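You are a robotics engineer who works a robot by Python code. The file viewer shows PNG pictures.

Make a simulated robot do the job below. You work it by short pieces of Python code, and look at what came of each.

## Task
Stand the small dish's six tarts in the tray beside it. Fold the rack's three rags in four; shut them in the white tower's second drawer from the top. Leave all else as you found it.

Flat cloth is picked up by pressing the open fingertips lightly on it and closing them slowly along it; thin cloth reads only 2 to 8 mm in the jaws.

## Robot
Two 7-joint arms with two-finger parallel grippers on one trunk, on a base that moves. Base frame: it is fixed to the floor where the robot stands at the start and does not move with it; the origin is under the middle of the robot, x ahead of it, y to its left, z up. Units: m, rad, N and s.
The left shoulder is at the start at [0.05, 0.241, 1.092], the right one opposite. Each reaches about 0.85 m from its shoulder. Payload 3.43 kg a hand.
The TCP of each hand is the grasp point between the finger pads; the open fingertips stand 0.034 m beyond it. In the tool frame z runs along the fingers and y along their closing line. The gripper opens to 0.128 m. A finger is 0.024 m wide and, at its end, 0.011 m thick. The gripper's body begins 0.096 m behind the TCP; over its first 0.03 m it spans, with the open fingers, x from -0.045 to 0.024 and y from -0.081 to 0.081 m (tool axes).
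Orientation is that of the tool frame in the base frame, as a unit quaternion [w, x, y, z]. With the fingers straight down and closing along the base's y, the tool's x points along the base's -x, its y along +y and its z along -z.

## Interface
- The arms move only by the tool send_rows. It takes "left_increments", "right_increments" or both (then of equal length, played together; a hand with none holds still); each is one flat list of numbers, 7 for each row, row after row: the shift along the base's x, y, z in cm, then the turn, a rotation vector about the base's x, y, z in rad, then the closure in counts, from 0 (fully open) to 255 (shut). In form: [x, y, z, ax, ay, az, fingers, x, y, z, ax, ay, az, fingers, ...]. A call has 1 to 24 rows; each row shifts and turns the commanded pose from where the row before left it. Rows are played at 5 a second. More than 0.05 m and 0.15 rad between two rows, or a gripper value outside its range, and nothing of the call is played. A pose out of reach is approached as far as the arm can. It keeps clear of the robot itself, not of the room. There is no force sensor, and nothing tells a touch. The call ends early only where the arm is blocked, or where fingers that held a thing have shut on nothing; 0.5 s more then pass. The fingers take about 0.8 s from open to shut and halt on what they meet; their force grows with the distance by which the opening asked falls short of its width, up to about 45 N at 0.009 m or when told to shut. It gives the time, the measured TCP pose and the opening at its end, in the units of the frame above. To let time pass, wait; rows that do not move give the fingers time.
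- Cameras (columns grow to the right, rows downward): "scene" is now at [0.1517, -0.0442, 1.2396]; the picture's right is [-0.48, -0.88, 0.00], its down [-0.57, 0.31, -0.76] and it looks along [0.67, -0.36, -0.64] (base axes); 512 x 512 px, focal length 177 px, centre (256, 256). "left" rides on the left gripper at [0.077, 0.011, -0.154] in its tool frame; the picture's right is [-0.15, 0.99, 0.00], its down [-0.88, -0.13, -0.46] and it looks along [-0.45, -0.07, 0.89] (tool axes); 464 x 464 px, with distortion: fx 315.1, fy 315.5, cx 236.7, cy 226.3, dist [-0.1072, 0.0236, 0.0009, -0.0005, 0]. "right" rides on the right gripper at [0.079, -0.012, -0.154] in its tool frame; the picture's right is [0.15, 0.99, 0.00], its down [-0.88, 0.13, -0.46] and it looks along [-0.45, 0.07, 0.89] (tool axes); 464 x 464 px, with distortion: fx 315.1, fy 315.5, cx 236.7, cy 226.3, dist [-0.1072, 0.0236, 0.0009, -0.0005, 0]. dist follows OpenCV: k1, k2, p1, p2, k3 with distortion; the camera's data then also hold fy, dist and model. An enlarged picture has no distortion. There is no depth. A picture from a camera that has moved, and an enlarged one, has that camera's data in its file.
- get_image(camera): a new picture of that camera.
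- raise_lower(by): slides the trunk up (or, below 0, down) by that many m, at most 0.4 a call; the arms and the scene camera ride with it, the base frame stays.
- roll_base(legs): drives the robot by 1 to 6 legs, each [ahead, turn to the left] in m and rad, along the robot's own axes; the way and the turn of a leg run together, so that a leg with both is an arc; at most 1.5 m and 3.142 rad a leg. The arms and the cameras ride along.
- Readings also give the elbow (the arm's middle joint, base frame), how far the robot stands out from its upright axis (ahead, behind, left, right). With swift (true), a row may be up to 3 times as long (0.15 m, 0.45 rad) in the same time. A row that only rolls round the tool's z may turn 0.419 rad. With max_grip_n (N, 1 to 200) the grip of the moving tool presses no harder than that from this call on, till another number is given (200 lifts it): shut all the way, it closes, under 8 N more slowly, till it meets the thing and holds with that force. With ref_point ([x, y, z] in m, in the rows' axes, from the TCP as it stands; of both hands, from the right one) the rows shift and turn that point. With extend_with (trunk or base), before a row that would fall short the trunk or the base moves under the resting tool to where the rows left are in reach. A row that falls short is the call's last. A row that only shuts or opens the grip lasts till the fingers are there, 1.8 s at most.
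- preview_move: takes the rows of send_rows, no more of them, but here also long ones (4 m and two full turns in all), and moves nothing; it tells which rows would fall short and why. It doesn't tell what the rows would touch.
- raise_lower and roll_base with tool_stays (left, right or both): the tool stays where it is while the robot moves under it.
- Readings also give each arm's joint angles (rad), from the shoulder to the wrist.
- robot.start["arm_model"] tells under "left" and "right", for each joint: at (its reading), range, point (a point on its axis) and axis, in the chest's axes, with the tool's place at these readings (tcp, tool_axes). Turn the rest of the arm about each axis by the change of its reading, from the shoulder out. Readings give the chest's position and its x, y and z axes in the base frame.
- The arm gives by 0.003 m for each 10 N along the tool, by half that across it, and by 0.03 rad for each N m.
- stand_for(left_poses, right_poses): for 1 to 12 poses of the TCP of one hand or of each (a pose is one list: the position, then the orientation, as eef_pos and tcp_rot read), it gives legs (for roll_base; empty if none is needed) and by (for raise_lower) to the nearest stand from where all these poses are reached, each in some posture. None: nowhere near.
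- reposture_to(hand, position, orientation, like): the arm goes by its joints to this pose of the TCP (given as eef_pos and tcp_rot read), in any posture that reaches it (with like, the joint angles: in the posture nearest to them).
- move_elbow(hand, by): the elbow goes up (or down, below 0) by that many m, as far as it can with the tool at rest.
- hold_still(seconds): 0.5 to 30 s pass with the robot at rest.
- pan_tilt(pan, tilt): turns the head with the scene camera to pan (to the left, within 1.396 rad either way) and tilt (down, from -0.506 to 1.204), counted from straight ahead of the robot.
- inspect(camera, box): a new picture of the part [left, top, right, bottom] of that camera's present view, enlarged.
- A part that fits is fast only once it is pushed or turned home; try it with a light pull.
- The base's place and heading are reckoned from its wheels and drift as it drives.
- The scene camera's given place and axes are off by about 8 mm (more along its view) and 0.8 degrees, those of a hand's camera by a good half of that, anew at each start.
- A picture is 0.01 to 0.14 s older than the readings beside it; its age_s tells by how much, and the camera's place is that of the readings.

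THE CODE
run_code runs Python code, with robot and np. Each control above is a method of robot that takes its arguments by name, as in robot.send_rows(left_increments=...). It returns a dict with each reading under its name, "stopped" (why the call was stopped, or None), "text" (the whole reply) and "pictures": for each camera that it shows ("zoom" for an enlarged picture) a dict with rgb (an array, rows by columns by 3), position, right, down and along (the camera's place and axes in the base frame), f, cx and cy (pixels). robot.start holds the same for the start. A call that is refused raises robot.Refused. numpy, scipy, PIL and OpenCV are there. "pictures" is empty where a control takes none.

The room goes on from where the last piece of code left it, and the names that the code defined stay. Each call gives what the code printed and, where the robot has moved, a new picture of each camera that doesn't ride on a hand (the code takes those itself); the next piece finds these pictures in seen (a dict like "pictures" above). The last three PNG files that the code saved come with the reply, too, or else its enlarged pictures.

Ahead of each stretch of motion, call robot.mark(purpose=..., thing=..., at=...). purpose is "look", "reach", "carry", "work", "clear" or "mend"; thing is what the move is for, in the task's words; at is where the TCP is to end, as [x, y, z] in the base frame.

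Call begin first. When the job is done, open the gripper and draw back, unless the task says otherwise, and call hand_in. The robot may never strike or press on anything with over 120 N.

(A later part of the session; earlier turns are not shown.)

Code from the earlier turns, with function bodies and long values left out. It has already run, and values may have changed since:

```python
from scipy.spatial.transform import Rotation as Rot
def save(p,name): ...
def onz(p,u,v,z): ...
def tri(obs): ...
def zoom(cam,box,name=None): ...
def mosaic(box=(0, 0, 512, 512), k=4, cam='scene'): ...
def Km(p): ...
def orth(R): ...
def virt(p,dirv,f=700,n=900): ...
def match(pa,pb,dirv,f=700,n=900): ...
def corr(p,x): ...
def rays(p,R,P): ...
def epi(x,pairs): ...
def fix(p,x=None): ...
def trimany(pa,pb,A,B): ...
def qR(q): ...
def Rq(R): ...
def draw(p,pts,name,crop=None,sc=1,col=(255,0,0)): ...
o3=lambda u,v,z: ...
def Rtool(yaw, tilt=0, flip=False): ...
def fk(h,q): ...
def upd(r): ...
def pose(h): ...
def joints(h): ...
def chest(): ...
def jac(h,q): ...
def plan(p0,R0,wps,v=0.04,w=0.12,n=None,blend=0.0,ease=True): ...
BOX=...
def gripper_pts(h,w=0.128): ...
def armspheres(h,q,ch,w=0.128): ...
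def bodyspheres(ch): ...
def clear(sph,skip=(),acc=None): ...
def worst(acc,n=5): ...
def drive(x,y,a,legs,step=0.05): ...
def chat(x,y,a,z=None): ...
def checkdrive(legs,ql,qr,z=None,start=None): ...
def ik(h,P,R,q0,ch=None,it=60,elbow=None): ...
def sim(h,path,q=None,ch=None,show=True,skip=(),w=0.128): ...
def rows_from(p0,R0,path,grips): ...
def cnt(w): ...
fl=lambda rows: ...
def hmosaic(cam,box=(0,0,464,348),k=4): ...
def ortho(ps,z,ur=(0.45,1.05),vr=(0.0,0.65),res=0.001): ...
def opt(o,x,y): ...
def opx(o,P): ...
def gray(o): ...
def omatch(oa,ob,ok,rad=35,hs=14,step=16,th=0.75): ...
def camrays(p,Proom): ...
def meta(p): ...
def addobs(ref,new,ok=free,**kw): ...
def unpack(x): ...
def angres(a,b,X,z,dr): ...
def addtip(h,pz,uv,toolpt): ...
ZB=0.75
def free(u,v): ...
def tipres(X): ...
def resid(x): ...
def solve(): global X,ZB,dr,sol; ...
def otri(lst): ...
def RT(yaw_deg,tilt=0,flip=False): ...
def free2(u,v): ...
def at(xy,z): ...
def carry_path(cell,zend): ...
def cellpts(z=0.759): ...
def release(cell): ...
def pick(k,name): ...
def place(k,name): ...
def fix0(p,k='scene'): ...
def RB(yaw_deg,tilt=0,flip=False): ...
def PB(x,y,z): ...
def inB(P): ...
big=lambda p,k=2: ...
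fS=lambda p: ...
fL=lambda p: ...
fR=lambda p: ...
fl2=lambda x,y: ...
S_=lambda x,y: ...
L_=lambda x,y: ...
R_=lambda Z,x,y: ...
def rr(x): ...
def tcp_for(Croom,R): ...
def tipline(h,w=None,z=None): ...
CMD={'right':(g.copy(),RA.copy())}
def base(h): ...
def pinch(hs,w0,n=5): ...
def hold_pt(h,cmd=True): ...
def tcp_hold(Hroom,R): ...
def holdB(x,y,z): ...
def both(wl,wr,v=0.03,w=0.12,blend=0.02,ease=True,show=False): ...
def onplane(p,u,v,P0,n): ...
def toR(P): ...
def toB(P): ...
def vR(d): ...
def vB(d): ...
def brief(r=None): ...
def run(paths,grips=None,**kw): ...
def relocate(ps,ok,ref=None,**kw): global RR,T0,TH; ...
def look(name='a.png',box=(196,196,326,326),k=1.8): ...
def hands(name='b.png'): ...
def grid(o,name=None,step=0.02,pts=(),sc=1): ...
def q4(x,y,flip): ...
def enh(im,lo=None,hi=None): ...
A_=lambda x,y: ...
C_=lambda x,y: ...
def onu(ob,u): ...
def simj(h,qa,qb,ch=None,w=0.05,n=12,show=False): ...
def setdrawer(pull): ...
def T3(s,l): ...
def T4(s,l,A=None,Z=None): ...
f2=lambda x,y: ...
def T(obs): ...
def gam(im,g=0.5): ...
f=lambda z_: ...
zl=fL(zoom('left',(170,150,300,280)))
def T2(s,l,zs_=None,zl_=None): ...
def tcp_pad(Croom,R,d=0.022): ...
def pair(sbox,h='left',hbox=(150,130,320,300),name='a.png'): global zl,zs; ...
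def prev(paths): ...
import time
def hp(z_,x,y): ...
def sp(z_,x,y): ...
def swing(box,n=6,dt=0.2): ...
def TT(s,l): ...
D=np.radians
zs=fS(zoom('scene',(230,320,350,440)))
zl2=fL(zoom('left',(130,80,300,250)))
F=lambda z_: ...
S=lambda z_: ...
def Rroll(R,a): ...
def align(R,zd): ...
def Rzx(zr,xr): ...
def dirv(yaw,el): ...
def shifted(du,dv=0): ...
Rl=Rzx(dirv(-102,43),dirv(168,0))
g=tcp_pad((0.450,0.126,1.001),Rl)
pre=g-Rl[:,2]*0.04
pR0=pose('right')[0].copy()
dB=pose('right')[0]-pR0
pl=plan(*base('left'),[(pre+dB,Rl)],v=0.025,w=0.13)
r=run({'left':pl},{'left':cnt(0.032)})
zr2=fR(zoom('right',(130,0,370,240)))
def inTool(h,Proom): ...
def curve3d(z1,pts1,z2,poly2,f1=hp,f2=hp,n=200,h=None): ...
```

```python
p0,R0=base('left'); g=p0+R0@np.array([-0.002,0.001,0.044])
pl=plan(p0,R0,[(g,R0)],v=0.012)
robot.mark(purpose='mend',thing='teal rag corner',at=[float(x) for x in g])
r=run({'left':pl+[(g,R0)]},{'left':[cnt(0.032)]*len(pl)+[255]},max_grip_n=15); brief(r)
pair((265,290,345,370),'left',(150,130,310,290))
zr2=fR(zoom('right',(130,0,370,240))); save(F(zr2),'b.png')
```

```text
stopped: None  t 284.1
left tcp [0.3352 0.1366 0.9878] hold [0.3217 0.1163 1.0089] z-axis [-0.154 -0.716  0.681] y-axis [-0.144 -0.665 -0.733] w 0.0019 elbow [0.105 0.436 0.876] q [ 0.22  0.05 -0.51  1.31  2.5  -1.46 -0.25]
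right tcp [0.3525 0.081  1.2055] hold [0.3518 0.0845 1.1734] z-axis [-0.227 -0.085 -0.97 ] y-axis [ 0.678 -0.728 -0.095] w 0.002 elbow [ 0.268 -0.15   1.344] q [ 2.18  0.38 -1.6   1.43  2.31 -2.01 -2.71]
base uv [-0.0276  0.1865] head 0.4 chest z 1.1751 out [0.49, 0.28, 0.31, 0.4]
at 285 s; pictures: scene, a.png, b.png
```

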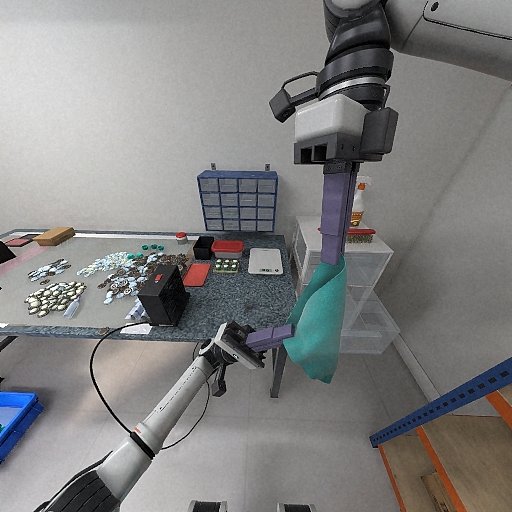

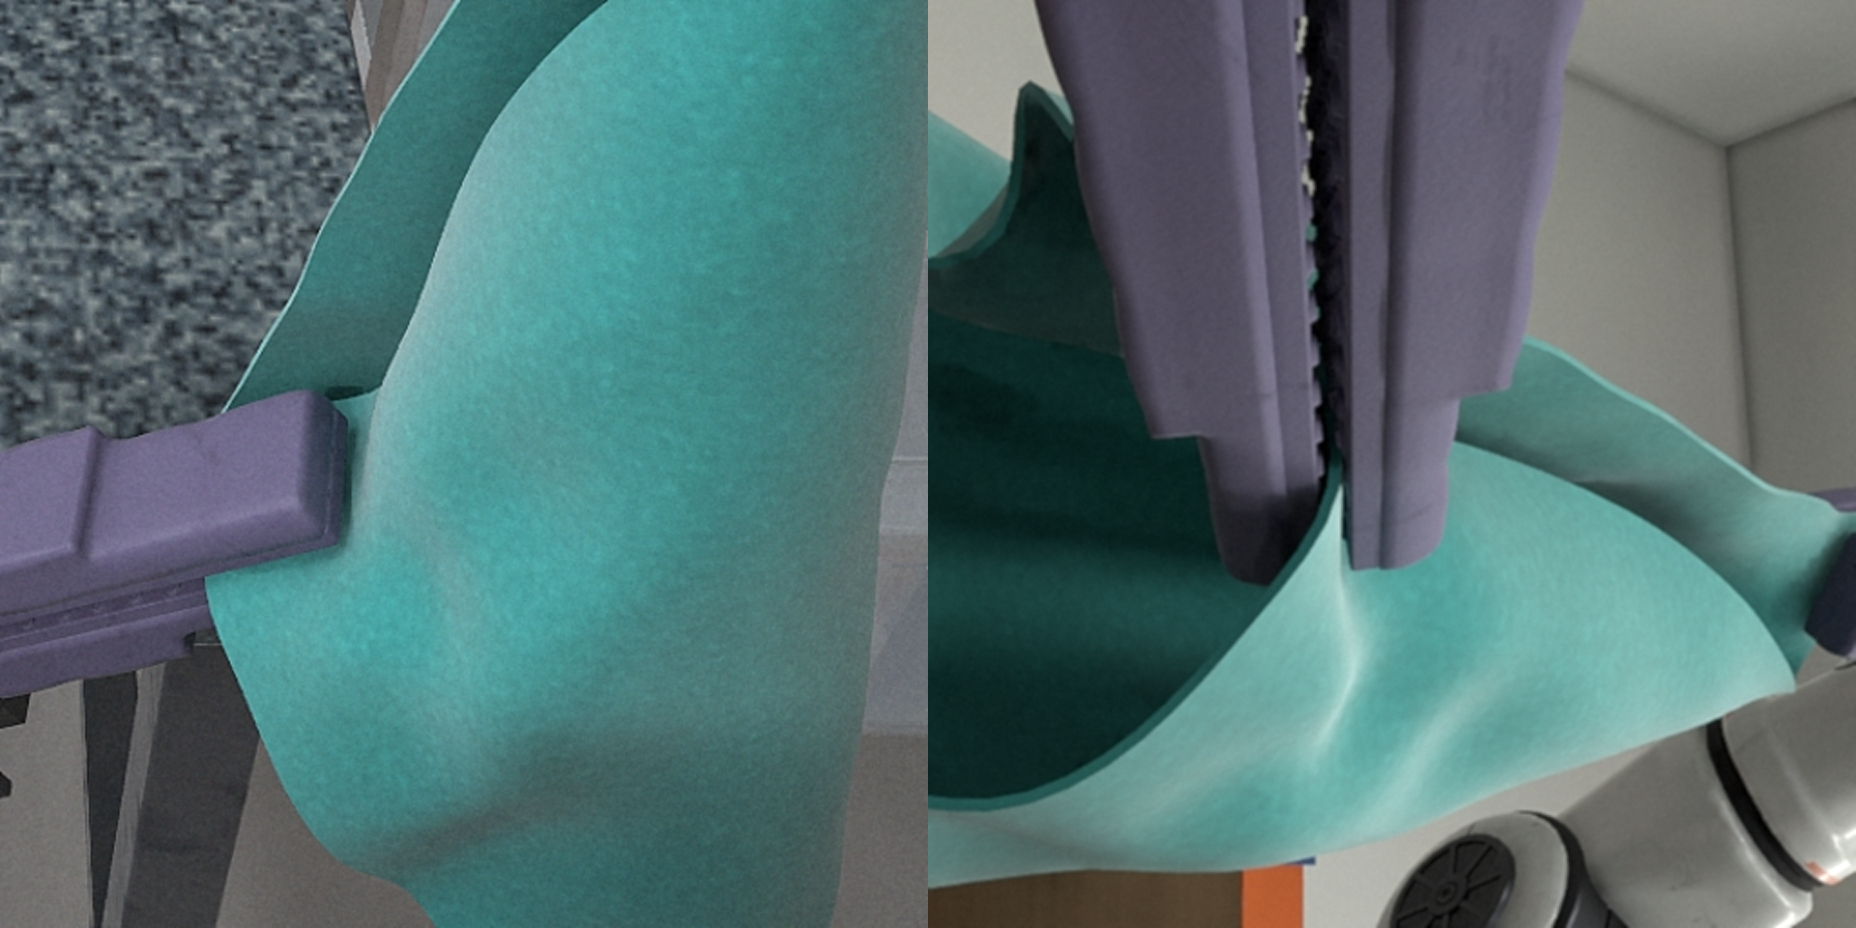

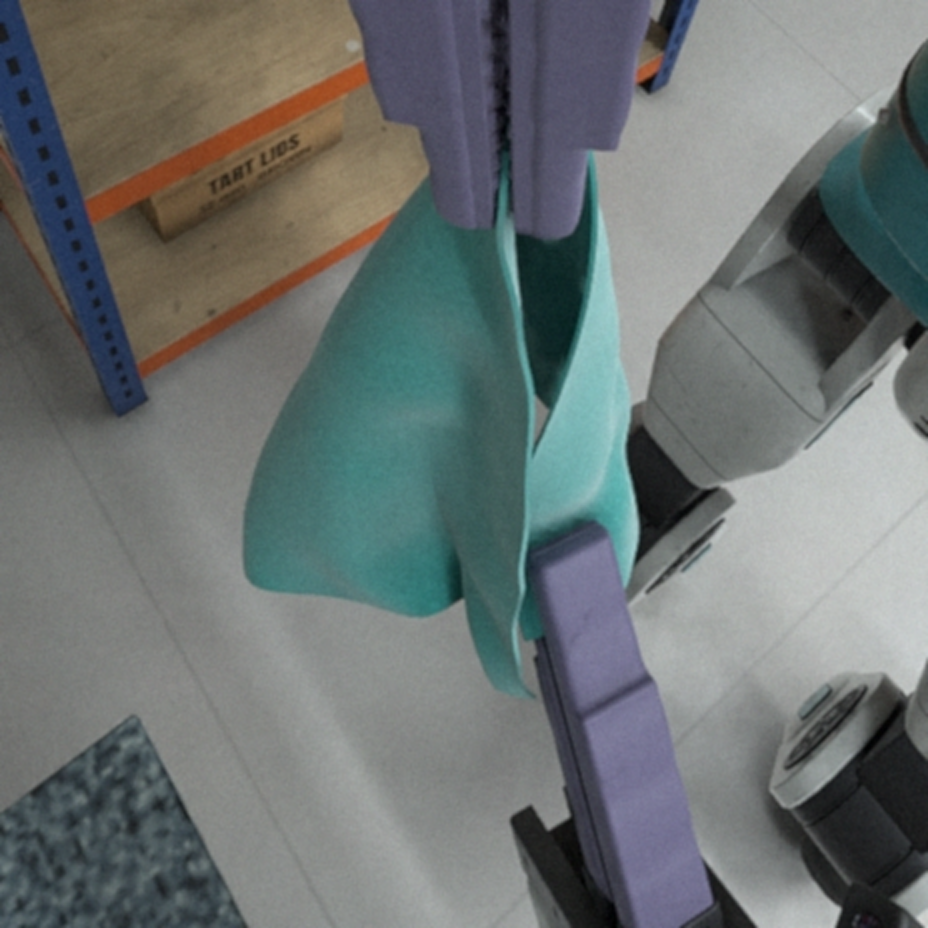

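```python
Rmid=align(RT(150,D(20)),RT(140,D(14))[:,2])
wl=[((0.325,0.18,1.0),Rzx(dirv(-92,5),dirv(178,-40))),((0.325,0.235,1.01),RT(-78,D(68))),((0.325,0.222,1.0),RT(-70,D(52)))]
wr=[((0.345,0.06,1.14),Rmid),((0.335,0.045,1.07),RT(100,D(14))),((0.325,0.014,1.012),RT(68,D(14)))]
res=both(wl,wr,v=0.025,w=0.13,blend=0.03); prev(res)
sim('left',res['left'],w=0.01)
```

```text
rows 22 span 0.1563 0.2097
left err 0.0 q [ 0.57  0.75 -0.47  2.49  1.29 -1.34  0.02] elb [0.16  0.633 0.988] [('bench', 'l.wrist', 0.067), ('bench', 'l.fore', 0.074), ('heater', 'l.wrist', 0.094), ('heater', 'l.fore', 0.101), ('bench', 'l.body', 0.118)]
right err 0.0 q [ 2.56  0.91 -2.32  2.26  2.1  -1.08 -0.12] elb [ 0.15  -0.288  1.337] [('shelfup', 'r.fore', 0.123), ('shelfup', 'r.upper', 0.123), ('post', 'r.fore', 0.151), ('post', 'r.upper', 0.151), ('shelf', 'r.fore', 0.177)]
every row is in reach
0 tcp [0.335 0.141 0.989] elb [0.104 0.443 0.876] wr [0.373 0.315 0.833] [ 0.21  0.08 -0.5   1.34  2.48 -1.44 -0.26] 0.0
1 tcp [0.335 0.148 0.99 ] elb [0.103 0.456 0.877] wr [0.375 0.331 0.847] [ 0.21  0.12 -0.49  1.4   2.44 -1.41 -0.28] 0.0
2 tcp [0.335 0.155 0.992] elb [0.102 0.469 0.878] wr [0.376 0.347 0.861] [ 0.21  0.16 -0.47  1.46  2.4  -1.38 -0.29] 0.0
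3 tcp [0.335 0.162 0.993] elb [0.101 0.482 0.88 ] wr [0.376 0.362 0.875] [ 0.21  0.2  -0.46  1.52  2.36 -1.35 -0.31] 0.0
4 tcp [0.334 0.168 0.994] elb [0.099 0.494 0.882] wr [0.375 0.376 0.89 ] [ 0.2   0.24 -0.44  1.58  2.32 -1.32 -0.33] 0.0
5 tcp [0.334 0.175 0.996] elb [0.096 0.507 0.884] wr [0.373 0.39  0.905] [ 0.2   0.28 -0.43  1.64  2.28 -1.29 -0.34] 0.0
6 tcp [0.334 0.182 0.997] elb [0.094 0.519 0.887] wr [0.369 0.402 0.92 ] [ 0.19  0.32 -0.41  1.7   2.24 -1.26 -0.35] 0.0
7 tcp [0.334 0.189 0.999] elb [0.091 0.531 0.891] wr [0.364 0.414 0.935] [ 0.18  0.36 -0.39  1.76  2.2  -1.23 -0.36] 0.0
8 tcp [0.333 0.196 1.   ] elb [0.087 0.543 0.894] wr [0.358 0.425 0.95 ] [ 0.17  0.4  -0.37  1.82  2.16 -1.2  -0.37] 0.0
9 tcp [0.333 0.203 1.001] elb [0.083 0.555 0.899] wr [0.351 0.435 0.965] [ 0.16  0.44 -0.35  1.88  2.11 -1.17 -0.38] 0.0
10 tcp [0.333 0.21  1.003] elb [0.079 0.567 0.903] wr [0.342 0.444 0.98 ] [ 0.15  0.48 -0.33  1.95  2.06 -1.13 -0.38] 0.0
11 tcp [0.332 0.216 1.006] elb [0.08  0.577 0.909] wr [0.339 0.452 0.998] [ 0.15  0.52 -0.31  1.99  2.01 -1.13 -0.4 ] 0.0
12 tcp [0.33  0.222 1.009] elb [0.083 0.588 0.916] wr [0.335 0.458 1.017] [ 0.17  0.56 -0.3   2.04  1.97 -1.13 -0.42] 0.0
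13 tcp [0.328 0.228 1.012] elb [0.085 0.598 0.923] wr [0.329 0.463 1.035] [ 0.18  0.6  -0.28  2.09  1.92 -1.12 -0.44] 0.0
14 tcp [0.327 0.234 1.016] elb [0.086 0.608 0.93 ] wr [0.321 0.467 1.053] [ 0.19  0.63 -0.27  2.15  1.87 -1.12 -0.46] 0.0
15 tcp [0.325 0.24  1.019] elb [0.086 0.617 0.938] wr [0.312 0.47  1.07 ] [ 0.2   0.67 -0.25  2.2   1.81 -1.12 -0.47] 0.0
16 tcp [0.324 0.246 1.022] elb [0.086 0.627 0.945] wr [0.302 0.472 1.086] [ 0.2   0.71 -0.23  2.25  1.76 -1.11 -0.49] 0.0
17 tcp [0.322 0.252 1.026] elb [0.085 0.635 0.953] wr [0.291 0.473 1.101] [ 0.2   0.74 -0.22  2.31  1.7  -1.11 -0.5 ] 0.0
18 tcp [0.32  0.257 1.029] elb [0.087 0.646 0.964] wr [0.273 0.469 1.121] [ 0.22  0.79 -0.21  2.39  1.6  -1.1  -0.49] 0.0
19 tcp [0.319 0.25  1.028] elb [0.116 0.647 0.977] wr [0.264 0.447 1.145] [ 0.37  0.8  -0.32  2.45  1.45 -1.17 -0.25] 0.0
20 tcp [0.319 0.243 1.027] elb [0.145 0.64  0.984] wr [0.258 0.426 1.163] [ 0.5   0.77 -0.42  2.48  1.34 -1.28 -0.07] 0.0
21 tcp [0.319 0.24  1.026] elb [0.16  0.633 0.988] wr [0.255 0.415 1.171] [ 0.57  0.75 -0.47  2.49  1.29 -1.34  0.02] 0.0
left err 0.0 q [ 0.57  0.75 -0.47  2.49  1.29 -1.34  0.02] elb [0.16  0.633 0.988] [('bench', 'l.wrist', 0.067), ('bench', 'l.fore', 0.074), ('heater', 'l.wrist', 0.094), ('heater', 'l.fore', 0.101), ('bench', 'l.body', 0.118)]
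at 285 s; pictures: scene
```

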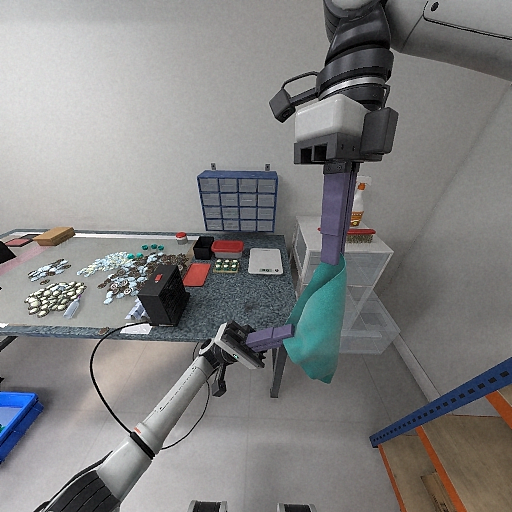

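```python
wl=[((0.335,0.175,1.0),Rzx(dirv(-92,5),dirv(178,-40))),((0.35,0.225,1.01),RT(-78,D(68))),((0.365,0.222,1.0),RT(-70,D(52)))]
wr=[((0.35,0.06,1.135),Rmid),((0.355,0.035,1.06),RT(100,D(14))),((0.365,0.015,1.012),RT(68,D(14)))]
res=both(wl,wr,v=0.025,w=0.13,blend=0.03)
robot.mark(purpose='mend',thing='teal rag',at=[float(x) for x in res['left'][-1][0]])
r=run(res); brief(r)
time.sleep(1.5)
zs=fS(zoom('scene',(215,295,355,435))); save(S(zs),'a.png')
zl2=fL(zoom('left',(110,0,350,240))); zr2=fR(zoom('right',(150,30,390,270))); save(np.hstack([F(zl2),F(zr2)]),'b.png')
```

```text
rows 22 span 0.1542 0.2073
left err 0.0 q [ 0.63  0.71 -0.5   2.34  1.32 -1.33 -0.07] elb [0.177 0.624 0.991] [('bench', 'l.wrist', 0.067), ('bench', 'l.fore', 0.074), ('heater', 'l.wrist', 0.09), ('heater', 'l.fore', 0.097), ('bench', 'l.body', 0.118)]
right err 0.0 q [ 2.48  0.84 -2.3   2.12  2.12 -1.08 -0.2 ] elb [ 0.172 -0.275  1.338] [('shelfup', 'r.fore', 0.133), ('shelfup', 'r.upper', 0.133), ('post', 'r.fore', 0.146), ('post', 'r.upper', 0.146), ('shelf', 'r.fore', 0.185)]
Traceback (most recent call last):
  File "code144", line 6, in <module>
    r=run(res); brief(r)
  File "code59", line 19, in run
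    r=upd(robot.send_rows(**{h+'_increments':fl(rows[h][i:i+24]) for h in rows},**kw))
          ~~~~~~~~~~~~~~~^^^^^^^^^^^^^^^^^^^^^^^^^^^^^^^^^^^^^^^^^^^^^^^^^^^^^^^^^^^^
Refused: row 2 steps farther than a row can; nothing moved
at 285 s; pictures: scene
```

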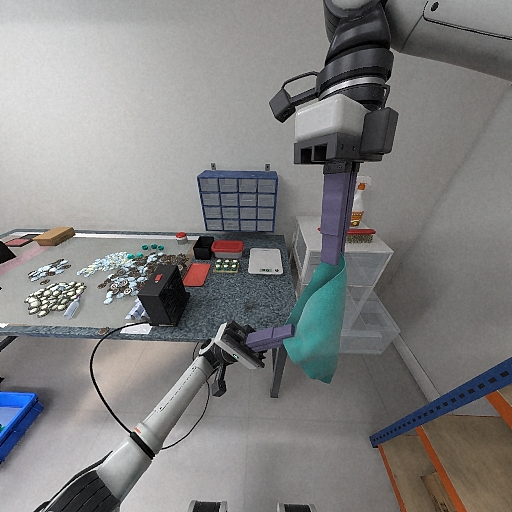

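```python
def steps(h,path):
    p,R=base(h); o=[]
    for q_,Q in path:
        o.append((np.linalg.norm(q_-p),Rot.from_matrix(Q@R.T).magnitude())); p,R=q_,Q
    return np.array(o)
print(steps('left',res['left']).round(3).T,steps('right',res['right']).round(3).T)
res=both(wl,wr,v=0.025,w=0.115,blend=0.03)
print(steps('left',res['left']).max(0),steps('right',res['right']).max(0))
```

```text
[[0.003 0.006 0.006 0.006 0.006 0.006 0.006 0.006 0.006 0.006 0.006 0.006
  0.006 0.006 0.006 0.006 0.006 0.006 0.006 0.006 0.006 0.003]
 [0.047 0.093 0.093 0.093 0.093 0.093 0.093 0.093 0.093 0.093 0.096 0.11
  0.124 0.124 0.124 0.124 0.124 0.124 0.146 0.144 0.115 0.058]] [[0.004 0.008 0.008 0.008 0.008 0.008 0.008 0.008 0.008 0.008 0.008 0.008
  0.008 0.008 0.008 0.008 0.008 0.008 0.008 0.008 0.008 0.004]
 [0.122 0.244 0.244 0.244 0.244 0.197 0.103 0.092 0.092 0.092 0.092 0.092
  0.092 0.092 0.091 0.089 0.088 0.088 0.088 0.088 0.088 0.044]]
rows 25 span 0.1542 0.2073
left err 0.0 q [ 0.63  0.71 -0.5   2.34  1.32 -1.33 -0.07] elb [0.177 0.623 0.99 ] [('bench', 'l.wrist', 0.067), ('bench', 'l.fore', 0.074), ('heater', 'l.wrist', 0.09), ('heater', 'l.fore', 0.097), ('bench', 'l.body', 0.118)]
right err 0.0 q [ 2.48  0.84 -2.3   2.12  2.12 -1.08 -0.2 ] elb [ 0.172 -0.275  1.338] [('shelfup', 'r.fore', 0.133), ('shelfup', 'r.upper', 0.133), ('post', 'r.fore', 0.146), ('post', 'r.upper', 0.146), ('shelf', 'r.fore', 0.185)]
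[0.0057 0.1337] [0.0073 0.2138]
at 285 s; pictures: none, as the robot has not moved
```

```python
from scipy.interpolate import PchipInterpolator
from scipy.spatial.transform import Slerp
from scipy.ndimage import gaussian_filter1d
def sync(W,v=0.025,w=0.125,n=None,ramp=2.0,start=None,smooth=True):
    st={h:(start[h] if start and h in start else base(h)) for h in W}
    P={h:np.array([st[h][0]]+[a for a,b in W[h]]) for h in W}
    Q={h:Rot.from_matrix(np.array([st[h][1]]+[b for a,b in W[h]])) for h in W}
    c=np.max([np.maximum(np.linalg.norm(np.diff(P[h],axis=0),axis=1)/v,(Q[h][1:]*Q[h][:-1].inv()).magnitude()/w) for h in W],axis=0)
    c=np.maximum(c,1e-3); s=np.r_[0,np.cumsum(c)]
    N=n or int(np.ceil(s[-1]+ramp-1))
    for _ in range(60):
        k=np.arange(N)+0.5; vel=np.minimum(1,np.minimum(k,N-k)/max(ramp,1e-6)); t=np.cumsum(vel)/vel.sum()*s[-1]; t[-1]=s[-1]; t=np.minimum(t,s[-1])
        out={}
        for h in W:
            pp=PchipInterpolator(s,P[h])(t) if (smooth and len(s)>2) else np.c_[[np.interp(t,s,P[h][:,i]) for i in range(3)]].T
            out[h]=list(zip(pp,Slerp(s,Q[h])(t).as_matrix()))
        ok=True
        for h in W:
            p,R=st[h]
            for q_,Q_ in out[h]:
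                if np.linalg.norm(q_-p)>0.048 or Rot.from_matrix(Q_@R.T).magnitude()>0.146: ok=False
                p,R=q_,Q_
        if ok: break
        N+=1
    return out
def HH(lst): return [(tcp_hold(a,b),b) for a,b in lst]
def span(res):
    d=[np.linalg.norm((a[0]+a[1]@[0.009,0,0.031])-(b[0]+b[1]@[0.009,0,0.031])) for a,b in zip(res['left'],res['right'])]
    print('rows',len(d),'span',round(min(d),4),round(max(d),4))
def check(res,w=0.01):
    if len(res)==2: span(res)
    for h in res: sim(h,res[h],show=False,w=w)
res=sync({'left':HH(wl),'right':HH(wr)},w=0.135); check(res)
r=run(res); brief(r)
time.sleep(1.5)
zs=fS(zoom('scene',(215,295,355,435))); save(S(zs),'a.png')
zl2=fL(zoom('left',(110,0,350,240))); zr2=fR(zoom('right',(150,30,390,270))); save(np.hstack([F(zl2),F(zr2)]),'b.png')
```

```text
rows 22 span 0.1706 0.2073
left err 0.0 q [ 0.63  0.7  -0.5   2.34  1.31 -1.34 -0.07] elb [0.177 0.623 0.99 ] [('bench', 'l.wrist', 0.066), ('bench', 'l.fore', 0.073), ('heater', 'l.wrist', 0.088), ('heater', 'l.fore', 0.095), ('bench', 'l.body', 0.118)]
right err 0.0 q [ 2.54  0.81 -2.37  2.12  2.17 -1.03 -0.24] elb [ 0.167 -0.267  1.352] [('shelfup', 'r.fore', 0.131), ('shelfup', 'r.upper', 0.131), ('post', 'r.fore', 0.153), ('post', 'r.upper', 0.153), ('shelf', 'r.upper', 0.199)]
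stopped: None  t 289.8
left tcp [0.3589 0.2395 1.0252] hold [0.3653 0.2218 0.999 ] z-axis [ 0.267 -0.742 -0.616] y-axis [ 0.94   0.34  -0.002] w 0.002 elbow [0.176 0.622 0.989] q [ 0.63  0.7  -0.5   2.34  1.31 -1.34 -0.08]
right tcp [0.3661 0.0165 1.0438] hold [0.3656 0.0154 1.0115] z-axis [ 0.089  0.226 -0.97 ] y-axis [-0.927  0.375  0.002] w 0.002 elbow [ 0.18  -0.285  1.315] q [ 2.37  0.9  -2.16  2.12  2.05 -1.16 -0.15]
base uv [-0.0276  0.1865] head 0.4 chest z 1.1755 out [0.45, 0.28, 0.5, 0.54]
at 291 s; pictures: scene, a.png, b.png
```

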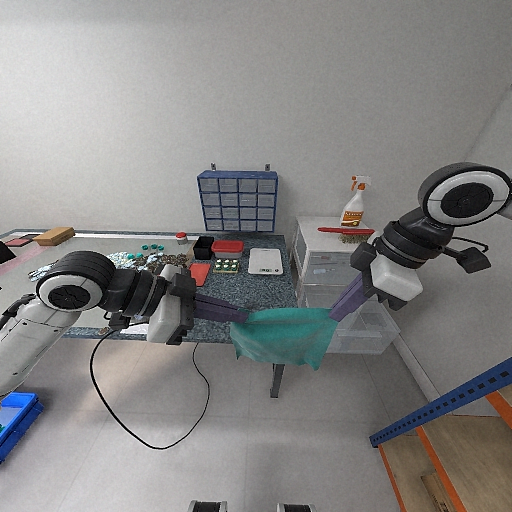

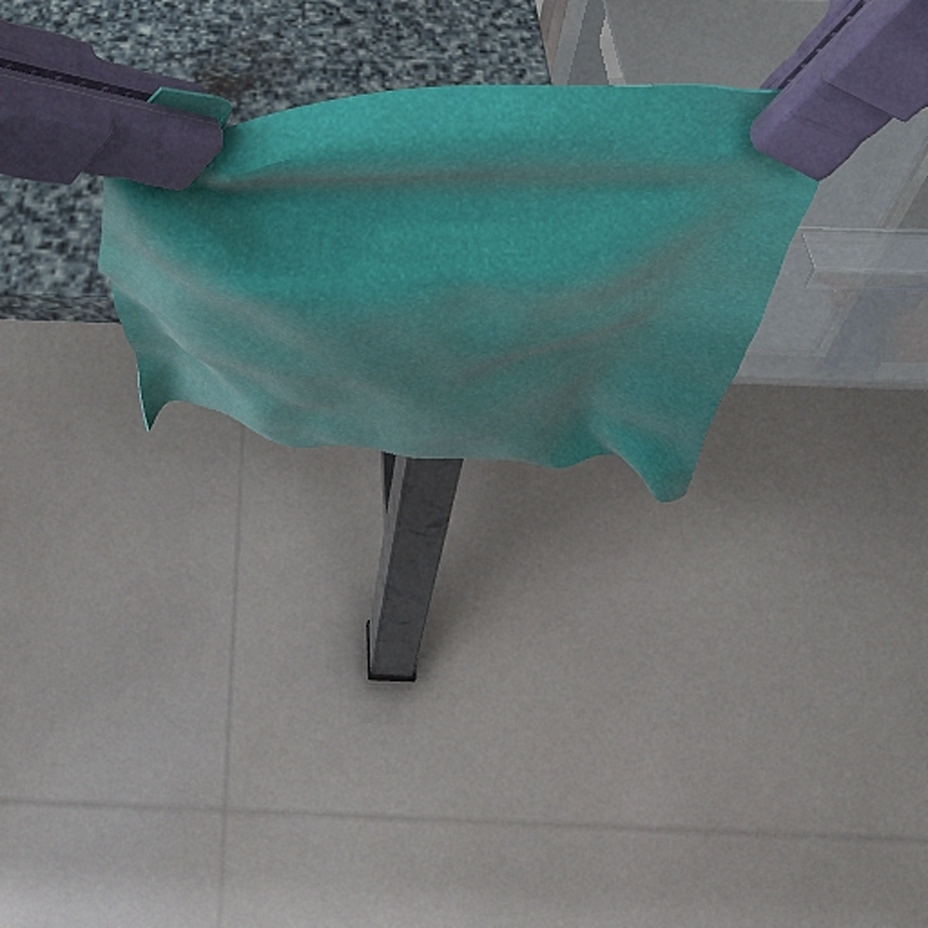

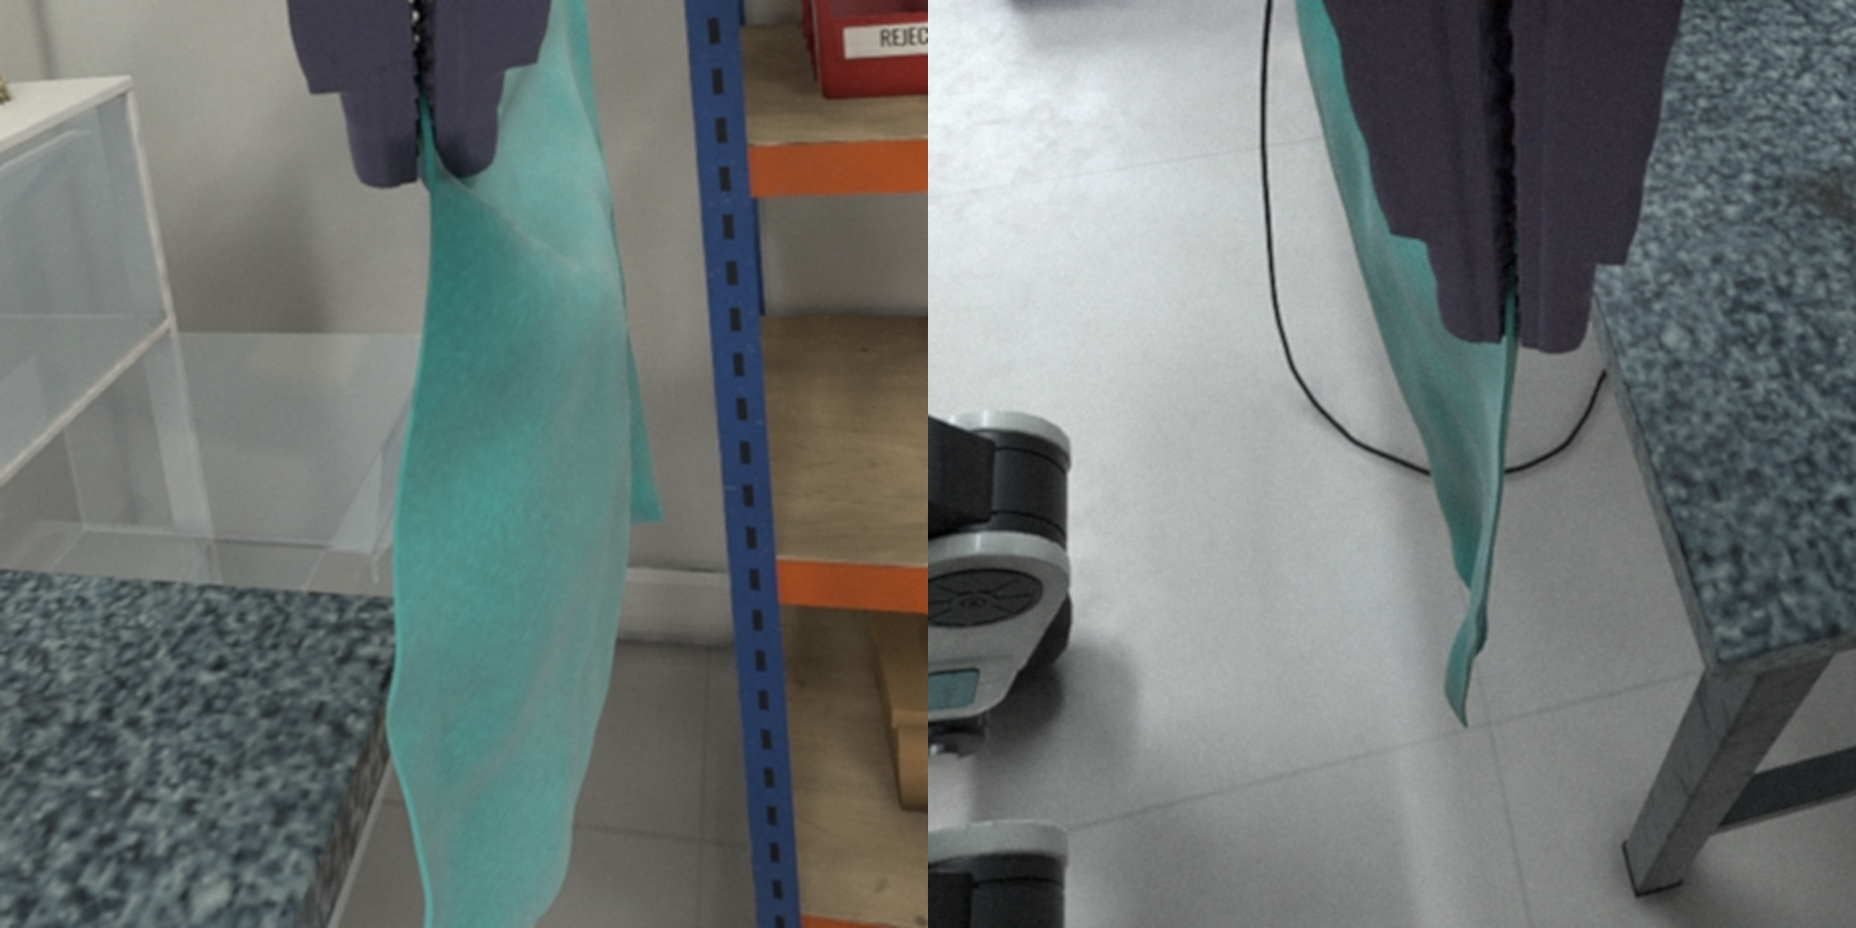

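```python
dz=-0.11; du=0.13
ch=chest(); ch2=(ch[0]+vB([du,0,dz]),ch[1])
st={h:(base(h)[0]+vB([du,0,dz]),base(h)[1]) for h in ('left','right')}
RL=RT(-70,D(50)); RR_=RT(70,D(16))
wl=[((0.54,0.212,0.845),RL),((0.60,0.211,0.825),RL),((0.668,0.211,0.815),RT(-74,D(50)))]
wr=[((0.54,0.004,0.853),RR_),((0.60,0.003,0.833),RR_),((0.676,0.003,0.823),RT(74,D(16)))]
rev_l=[((0.63,0.211,0.845),RL),((0.58,0.211,0.853),RL),((0.53,0.211,0.825),RL),((0.506,0.211,0.76),RL)]
rev_r=[((0.635,0.003,0.853),RR_),((0.58,0.003,0.861),RR_),((0.525,0.003,0.83),RR_),((0.498,0.003,0.76),RR_)]
res=sync({'left':HH(wl+rev_l),'right':HH(wr+rev_r)},v=0.02,start=st)
for h in res: sim(h,res[h],ch=ch2,show=False,w=0.01)
for h in res: sim(h,res[h][:10],ch=ch2,show=False,w=0.01)
checkdrive([[du,0]],joints('left'),joints('right'),z=ch2[0][2])
```

```text
left err 0.0 q [ 0.38  0.69 -0.66  2.19  1.09 -1.1  -0.3 ] elb [0.256 0.618 0.843] [('heater', 'l.fore', -0.026), ('bench', 'l.finger', 0.009), ('heater', 'l.cam', 0.048), ('heater', 'l.wrist', 0.052), ('bench', 'l.cam', 0.055)]
right err 0.0 q [ 2.09  0.91 -2.36  2.16  1.69 -0.83 -0.14] elb [ 0.338 -0.289  1.153] [('bench', 'r.finger', 0.017), ('leg', 'r.finger', 0.049), ('post', 'r.fore', 0.074), ('post', 'r.upper', 0.074), ('shelf', 'r.fore', 0.076)]
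left err 0.0 q [ 0.82  0.45 -0.64  1.59  1.33 -1.27 -0.6 ] elb [0.367 0.555 0.883] [('heater', 'l.fore', -0.026), ('heater', 'l.cam', 0.048), ('heater', 'l.wrist', 0.064), ('heater', 'l.upper', 0.065), ('bench', 'l.finger', 0.066)]
right err 0.0 q [ 1.95  0.63 -2.12  1.41  2.11 -1.09 -0.68] elb [ 0.402 -0.222  1.152] [('bench', 'r.finger', 0.077), ('post', 'r.fore', 0.08), ('post', 'r.upper', 0.08), ('shelf', 'r.fore', 0.088), ('shelf', 'r.upper', 0.088)]
end [0.1024 0.1875] 0.4231337295248663 [('heater', 'l.cam', 0.072), ('post', 'r.fore', 0.082), ('post', 'r.upper', 0.082), ('heater', 'l.fore', 0.084), ('shelf', 'r.fore', 0.094)]
at 291 s; pictures: none, as the robot has not moved
```

```python
for dz in (-0.11,-0.06):
  for de in (0.14,0.2):
    ch2=(ch[0]+vB([du,0,dz]),ch[1])
    st={h:(base(h)[0]+vB([du,0,dz]),base(h)[1]) for h in ('left','right')}
    res=sync({'left':HH(wl+rev_l),'right':HH(wr+rev_r)},v=0.02,start=st)
    o=ik('left',*st['left'],joints('left'),ch=ch2,elbow=0.989+dz+de)
    print(dz,de,np.round(o[0],2),round(float(o[1]),4),toR(o[2][3]).round(3) if len(o)>2 else '')
    sim('left',res['left'],q=o[0],ch=ch2,show=False,w=0.01)
```

```text
-0.11 0.14 [ 1.47  1.08 -1.48  2.34  1.5  -0.7   0.05] 0.0 [0.312 0.693 1.051]
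left err 0.0 q [ 1.25  0.96 -1.68  2.19  1.13 -0.51  0.09] elb [0.332 0.672 1.002] [('bench', 'l.finger', 0.009), ('heater', 'l.fore', 0.034), ('heater', 'l.cam', 0.048), ('heater', 'l.wrist', 0.052), ('bench', 'l.cam', 0.055)]
-0.11 0.2 [ 1.6   1.08 -1.62  2.34  1.52 -0.64  0.05] 0.0 [0.313 0.693 1.069]
left err 0.0 q [ 1.36  0.95 -1.81  2.19  1.1  -0.45  0.15] elb [0.34 0.67 1.02] [('bench', 'l.finger', 0.009), ('heater', 'l.fore', 0.039), ('heater', 'l.cam', 0.048), ('heater', 'l.wrist', 0.052), ('bench', 'l.cam', 0.055)]
-0.06 0.14 [ 1.48  1.08 -1.48  2.34  1.5  -0.7   0.05] 0.0 [0.312 0.693 1.102]
left err 0.0 q [ 1.16  0.92 -1.73  2.1   1.02 -0.42  0.09] elb [0.334 0.664 1.031] [('bench', 'l.finger', 0.009), ('heater', 'l.fore', 0.045), ('heater', 'l.cam', 0.048), ('heater', 'l.wrist', 0.052), ('bench', 'l.cam', 0.055)]
-0.06 0.2 [ 1.6   1.08 -1.62  2.34  1.52 -0.64  0.05] 0.0 [0.313 0.693 1.119]
left err 0.0 q [ 1.25  0.91 -1.84  2.1   0.97 -0.37  0.17] elb [0.342 0.662 1.045] [('bench', 'l.finger', 0.009), ('heater', 'l.fore', 0.045), ('heater', 'l.cam', 0.048), ('heater', 'l.wrist', 0.052), ('bench', 'l.cam', 0.055)]
at 291 s; pictures: none, as the robot has not moved
```

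```python
du=0.11
ch2=(ch[0]+vB([du,0,0]),ch[1])
pre=sync({'left':HH([((0.335,0.212,0.90),RT(-64,D(44)))]),'right':HH([((0.335,0.004,0.908),RR_)])})
RL=RT(-64,D(43))
wl=[((0.475,0.212,0.90),RL),((0.53,0.212,0.845),RL),((0.60,0.211,0.825),RL),((0.668,0.211,0.815),RT(-66,D(43)))]
wr=[((0.475,0.004,0.908),RR_),((0.53,0.004,0.853),RR_),((0.60,0.003,0.833),RR_),((0.676,0.003,0.823),RT(74,D(16)))]
rev_l=[((0.63,0.211,0.845),RL),((0.58,0.211,0.853),RL),((0.53,0.211,0.825),RL),((0.506,0.211,0.76),RL)]
st={h:(base(h)[0]+vB([du,0,0]),base(h)[1]) for h in ('left','right')}
res=sync({'left':HH(wl+rev_l),'right':HH(wr+rev_r)},v=0.02,start=st)
for h in res: sim(h,res[h],ch=ch2,show=(h=='left'),w=0.01)
```

```text
0 tcp [0.468 0.239 1.021] elb [0.285 0.622 0.988] wr [0.404 0.413 1.168] [ 0.62  0.7  -0.51  2.35  1.29 -1.34 -0.07] 0.0
1 tcp [0.467 0.237 1.005] elb [0.281 0.621 0.984] wr [0.402 0.407 1.156] [ 0.6   0.7  -0.54  2.35  1.24 -1.33 -0.06] 0.0
2 tcp [0.466 0.235 0.985] elb [0.276 0.618 0.978] wr [0.4   0.398 1.141] [ 0.57  0.69 -0.58  2.35  1.17 -1.33 -0.04] 0.0
3 tcp [0.467 0.232 0.965] elb [0.274 0.615 0.972] wr [0.399 0.389 1.127] [ 0.55  0.68 -0.62  2.34  1.1  -1.33 -0.02] 0.0
4 tcp [0.467 0.229 0.947] elb [0.272 0.61  0.967] wr [0.398 0.38  1.114] [ 0.54  0.66 -0.67  2.33  1.03 -1.34 -0.  ] 0.0
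5 tcp [0.469 0.225 0.93 ] elb [0.271 0.604 0.961] wr [0.398 0.371 1.102] [ 0.53  0.64 -0.71  2.31  0.97 -1.34  0.02] 0.0
6 tcp [0.475 0.223 0.913] elb [0.266 0.602 0.957] wr [0.404 0.368 1.086] [ 0.5   0.63 -0.73  2.27  0.94 -1.31 -0.02] 0.0
7 tcp [0.489 0.224 0.897] elb [0.265 0.6   0.954] wr [0.419 0.368 1.07 ] [ 0.49  0.63 -0.74  2.2   0.94 -1.26 -0.07] 0.0
8 tcp [0.508 0.225 0.883] elb [0.268 0.596 0.953] wr [0.437 0.369 1.055] [ 0.5   0.61 -0.75  2.12  0.95 -1.22 -0.13] 0.0
9 tcp [0.526 0.225 0.873] elb [0.274 0.59  0.952] wr [0.456 0.37  1.045] [ 0.52  0.59 -0.75  2.04  0.97 -1.19 -0.19] 0.0
10 tcp [0.545 0.225 0.866] elb [0.281 0.584 0.953] wr [0.474 0.37  1.038] [ 0.54  0.56 -0.76  1.96  0.98 -1.17 -0.23] 0.0
11 tcp [0.565 0.224 0.86 ] elb [0.291 0.576 0.954] wr [0.495 0.369 1.032] [ 0.58  0.54 -0.76  1.87  1.01 -1.16 -0.29] 0.0
12 tcp [0.586 0.224 0.855] elb [0.301 0.567 0.956] wr [0.515 0.369 1.028] [ 0.61  0.5  -0.76  1.78  1.03 -1.15 -0.34] 0.0
13 tcp [0.606 0.224 0.852] elb [0.312 0.558 0.959] wr [0.537 0.369 1.024] [ 0.65  0.47 -0.76  1.68  1.06 -1.14 -0.4 ] 0.0
14 tcp [0.631 0.224 0.848] elb [0.326 0.547 0.965] wr [0.562 0.37  1.021] [ 0.7   0.43 -0.77  1.56  1.1  -1.13 -0.48] 0.0
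15 tcp [0.652 0.224 0.845] elb [0.338 0.536 0.97 ] wr [0.585 0.371 1.018] [ 0.74  0.39 -0.77  1.45  1.13 -1.12 -0.55] 0.0
16 tcp [0.662 0.224 0.844] elb [0.344 0.53  0.974] wr [0.596 0.371 1.016] [ 0.77  0.37 -0.77  1.39  1.15 -1.12 -0.6 ] 0.0
17 tcp [0.654 0.224 0.852] elb [0.341 0.535 0.973] wr [0.587 0.371 1.024] [ 0.76  0.39 -0.76  1.45  1.14 -1.13 -0.55] 0.0
18 tcp [0.635 0.224 0.868] elb [0.333 0.547 0.972] wr [0.566 0.369 1.04 ] [ 0.73  0.43 -0.76  1.57  1.11 -1.16 -0.45] 0.0
19 tcp [0.616 0.224 0.876] elb [0.325 0.557 0.969] wr [0.546 0.369 1.048] [ 0.71  0.47 -0.76  1.68  1.08 -1.18 -0.37] 0.0
20 tcp [0.598 0.224 0.88 ] elb [0.316 0.565 0.967] wr [0.527 0.369 1.052] [ 0.68  0.5  -0.76  1.76  1.06 -1.19 -0.32] 0.0
21 tcp [0.579 0.224 0.882] elb [0.307 0.573 0.964] wr [0.508 0.369 1.054] [ 0.64  0.52 -0.76  1.84  1.04 -1.2  -0.28] 0.0
22 tcp [0.561 0.224 0.88 ] elb [0.296 0.579 0.96 ] wr [0.49  0.369 1.052] [ 0.61  0.55 -0.76  1.91  1.02 -1.19 -0.24] 0.0
23 tcp [0.542 0.224 0.87 ] elb [0.283 0.586 0.955] wr [0.472 0.369 1.043] [ 0.56  0.57 -0.76  1.97  0.99 -1.18 -0.22] 0.0
24 tcp [0.527 0.224 0.858] elb [0.27  0.591 0.95 ] wr [0.457 0.369 1.031] [ 0.51  0.59 -0.77  2.01  0.95 -1.15 -0.2 ] 0.0
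25 tcp [0.518 0.224 0.845] elb [0.26  0.593 0.946] wr [0.447 0.369 1.018] [ 0.46  0.6  -0.78  2.02  0.93 -1.12 -0.2 ] 0.0
26 tcp [0.509 0.224 0.829] elb [0.25  0.595 0.942] wr [0.439 0.369 1.002] [ 0.42  0.61 -0.8   2.02  0.9  -1.08 -0.21] 0.0
27 tcp [0.503 0.224 0.81 ] elb [0.24  0.596 0.938] wr [0.432 0.369 0.983] [ 0.38  0.61 -0.81  2.    0.87 -1.04 -0.23] 0.0
28 tcp [0.5   0.224 0.794] elb [0.234 0.595 0.935] wr [0.43  0.369 0.967] [ 0.36  0.61 -0.82  1.98  0.86 -1.   -0.26] 0.0
29 tcp [0.5   0.224 0.789] elb [0.232 0.594 0.934] wr [0.429 0.369 0.961] [ 0.35  0.61 -0.83  1.97  0.85 -0.99 -0.26] 0.0
left err 0.0 q [ 0.35  0.61 -0.83  1.97  0.85 -0.99 -0.26] elb [0.232 0.594 0.934] [('bench', 'l.finger', 0.009), ('heater', 'l.fore', 0.038), ('heater', 'l.cam', 0.065), ('bench', 'l.cam', 0.078), ('heater', 'l.wrist', 0.087)]
right err 0.0 q [ 1.81  0.76 -2.44  1.95  1.5  -0.58 -0.09] elb [ 0.367 -0.258  1.216] [('bench', 'r.finger', 0.017), ('leg', 'r.finger', 0.049), ('post', 'r.fore', 0.071), ('post', 'r.upper', 0.071), ('tower', 'r.body', 0.099)]
at 291 s; pictures: none, as the robot has not moved
```

```python
pre=sync({'left':HH([((0.365,0.211,0.875),RL)]),'right':HH([((0.365,0.004,0.884),RR_)])},v=0.028); check(pre)
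robot.mark(purpose='work',thing='teal rag',at=[float(x) for x in tcp_hold((0.668,0.211,0.815),RL)])
r=run(pre)
r=upd(robot.roll_base(legs=[[0.11,0]])); CMD.clear(); brief(r)
pS=fS(mosaic(box=(192,192,384,384),k=4)); save(pS,'a.png')
```

```text
rows 6 span 0.2072 0.2073
left err 0.0 q [ 0.46  0.64 -0.73  2.28  0.92 -1.29 -0.03] elb [0.147 0.604 0.953] [('bench', 'l.finger', 0.145), ('heater', 'l.body', 0.18), ('heater', 'l.cam', 0.205), ('heater', 'l.wrist', 0.218), ('bench', 'l.body', 0.22)]
right err 0.0 q [ 2.12  0.93 -2.34  2.17  1.72 -0.86 -0.14] elb [ 0.203 -0.292  1.267] [('post', 'r.fore', 0.114), ('post', 'r.upper', 0.114), ('shelf', 'r.fore', 0.122), ('shelf', 'r.upper', 0.122), ('shelfup', 'r.fore', 0.141)]
left off by mm [-0.5 -0.8 -1.3]
stopped: None  t 293.7
left tcp [0.4669 0.2256 0.9032] hold [0.4732 0.2126 0.8744] z-axis [ 0.299 -0.611 -0.733] y-axis [ 0.898  0.439 -0.   ] w 0.002 elbow [0.255 0.606 0.954] q [ 0.47  0.64 -0.74  2.28  0.92 -1.28 -0.02]
right tcp [0.4739 0.0064 0.9162] hold [0.4739 0.0063 0.8839] z-axis [ 0.096  0.258 -0.961] y-axis [-0.941  0.338 -0.003] w 0.002 elbow [ 0.308 -0.303  1.235] q [ 1.96  1.   -2.15  2.18  1.64 -0.98 -0.12]
base uv [0.086  0.1838] head 0.6 chest z 1.1757 out [0.45, 0.28, 0.49, 0.56]
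at 294 s; pictures: scene, a.png
```

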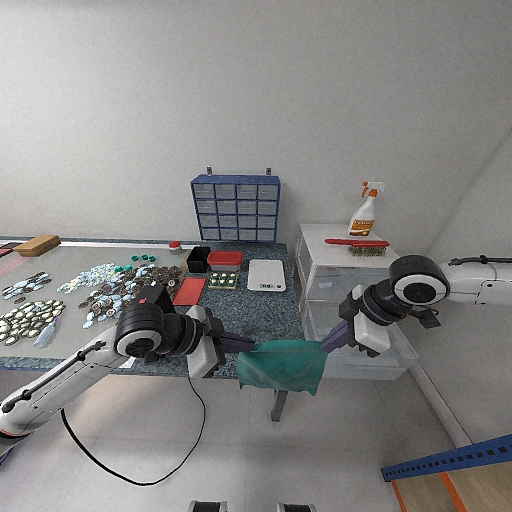

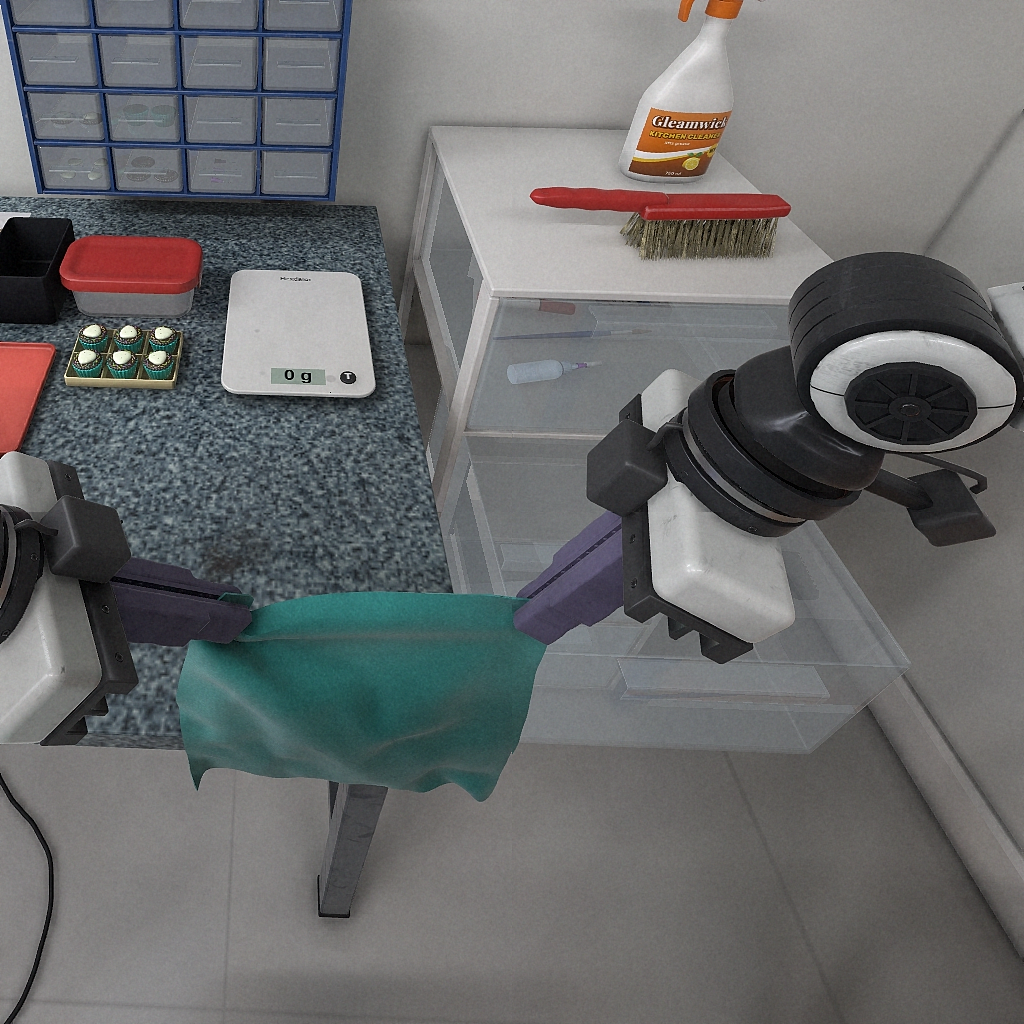

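```python
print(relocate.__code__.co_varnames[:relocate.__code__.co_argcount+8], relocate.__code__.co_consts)
for px in [(452,592),(440,520),(415,400),(100,735),(170,737)]:
    print(px,toR(onz(pS,px[0],px[1],ZB)).round(4))
```

```text
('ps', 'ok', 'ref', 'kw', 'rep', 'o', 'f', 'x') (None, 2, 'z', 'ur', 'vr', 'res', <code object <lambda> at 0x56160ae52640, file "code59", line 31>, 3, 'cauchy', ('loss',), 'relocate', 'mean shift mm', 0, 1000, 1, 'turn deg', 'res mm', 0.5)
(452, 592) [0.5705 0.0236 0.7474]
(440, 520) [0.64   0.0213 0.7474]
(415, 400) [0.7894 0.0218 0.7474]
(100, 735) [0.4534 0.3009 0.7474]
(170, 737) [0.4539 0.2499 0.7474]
at 294 s; pictures: none, as the robot has not moved
```

```python
wl=[((0.53,0.208,0.84),RL),((0.60,0.207,0.822),RL),((0.668,0.207,0.815),RT(-66,D(43)))]
wr=[((0.535,0.001,0.848),RR_),((0.606,0.0,0.83),RR_),((0.676,0.0,0.823),RT(74,D(16)))]
res=sync({'left':HH(wl),'right':HH(wr)},v=0.02); check(res)
r=run(res); brief(r)
def bench_view(name='a.png',box=(210,250,360,400),z=None,ur=(0.42,0.74),vr=(-0.06,0.30)):
    global pS,O
    pS=fS(mosaic(box=box,k=6)); save(pS,'c.png') if False else None
    O=ortho(pS,ZB+0.002 if z is None else z,ur=ur,vr=vr,res=0.0004); grid(O,name)
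bench_view(); save(pS,'b.png'); hands('c.png')
```

```text
rows 12 span 0.2066 0.2073
left err 0.0 q [ 0.78  0.35 -0.77  1.37  1.15 -1.12 -0.6 ] elb [0.345 0.526 0.975] [('heater', 'l.fore', 0.039), ('bench', 'l.finger', 0.064), ('heater', 'l.cam', 0.069), ('heater', 'l.upper', 0.099), ('heater', 'l.wrist', 0.103)]
right err 0.0 q [ 1.62  0.56 -1.99  1.16  1.99 -1.02 -0.81] elb [ 0.409 -0.199  1.18 ] [('post', 'r.fore', 0.064), ('post', 'r.upper', 0.064), ('bench', 'r.finger', 0.076), ('shelf', 'r.fore', 0.093), ('shelf', 'r.upper', 0.093)]
right off by mm [-1.6  0.1  0.3]
stopped: None  t 298.6
left tcp [0.6622 0.2196 0.8437] hold [0.6681 0.2062 0.8149] z-axis [ 0.278 -0.626 -0.729] y-axis [ 0.913  0.407 -0.002] w 0.002 elbow [0.345 0.526 0.975] q [ 0.77  0.35 -0.77  1.36  1.15 -1.12 -0.6 ]
right tcp [0.6745 0.0002 0.8556] hold [0.6743 0.0002 0.8233] z-axis [ 0.075  0.268 -0.961] y-axis [-0.96   0.281  0.003] w 0.002 elbow [ 0.408 -0.201  1.179] q [ 1.61  0.57 -1.98  1.17  1.98 -1.03 -0.8 ]
base uv [0.0865 0.1837] head 0.6 chest z 1.1771 out [0.65, 0.28, 0.41, 0.46]
at 299 s; pictures: scene, a.png, b.png, c.png
```

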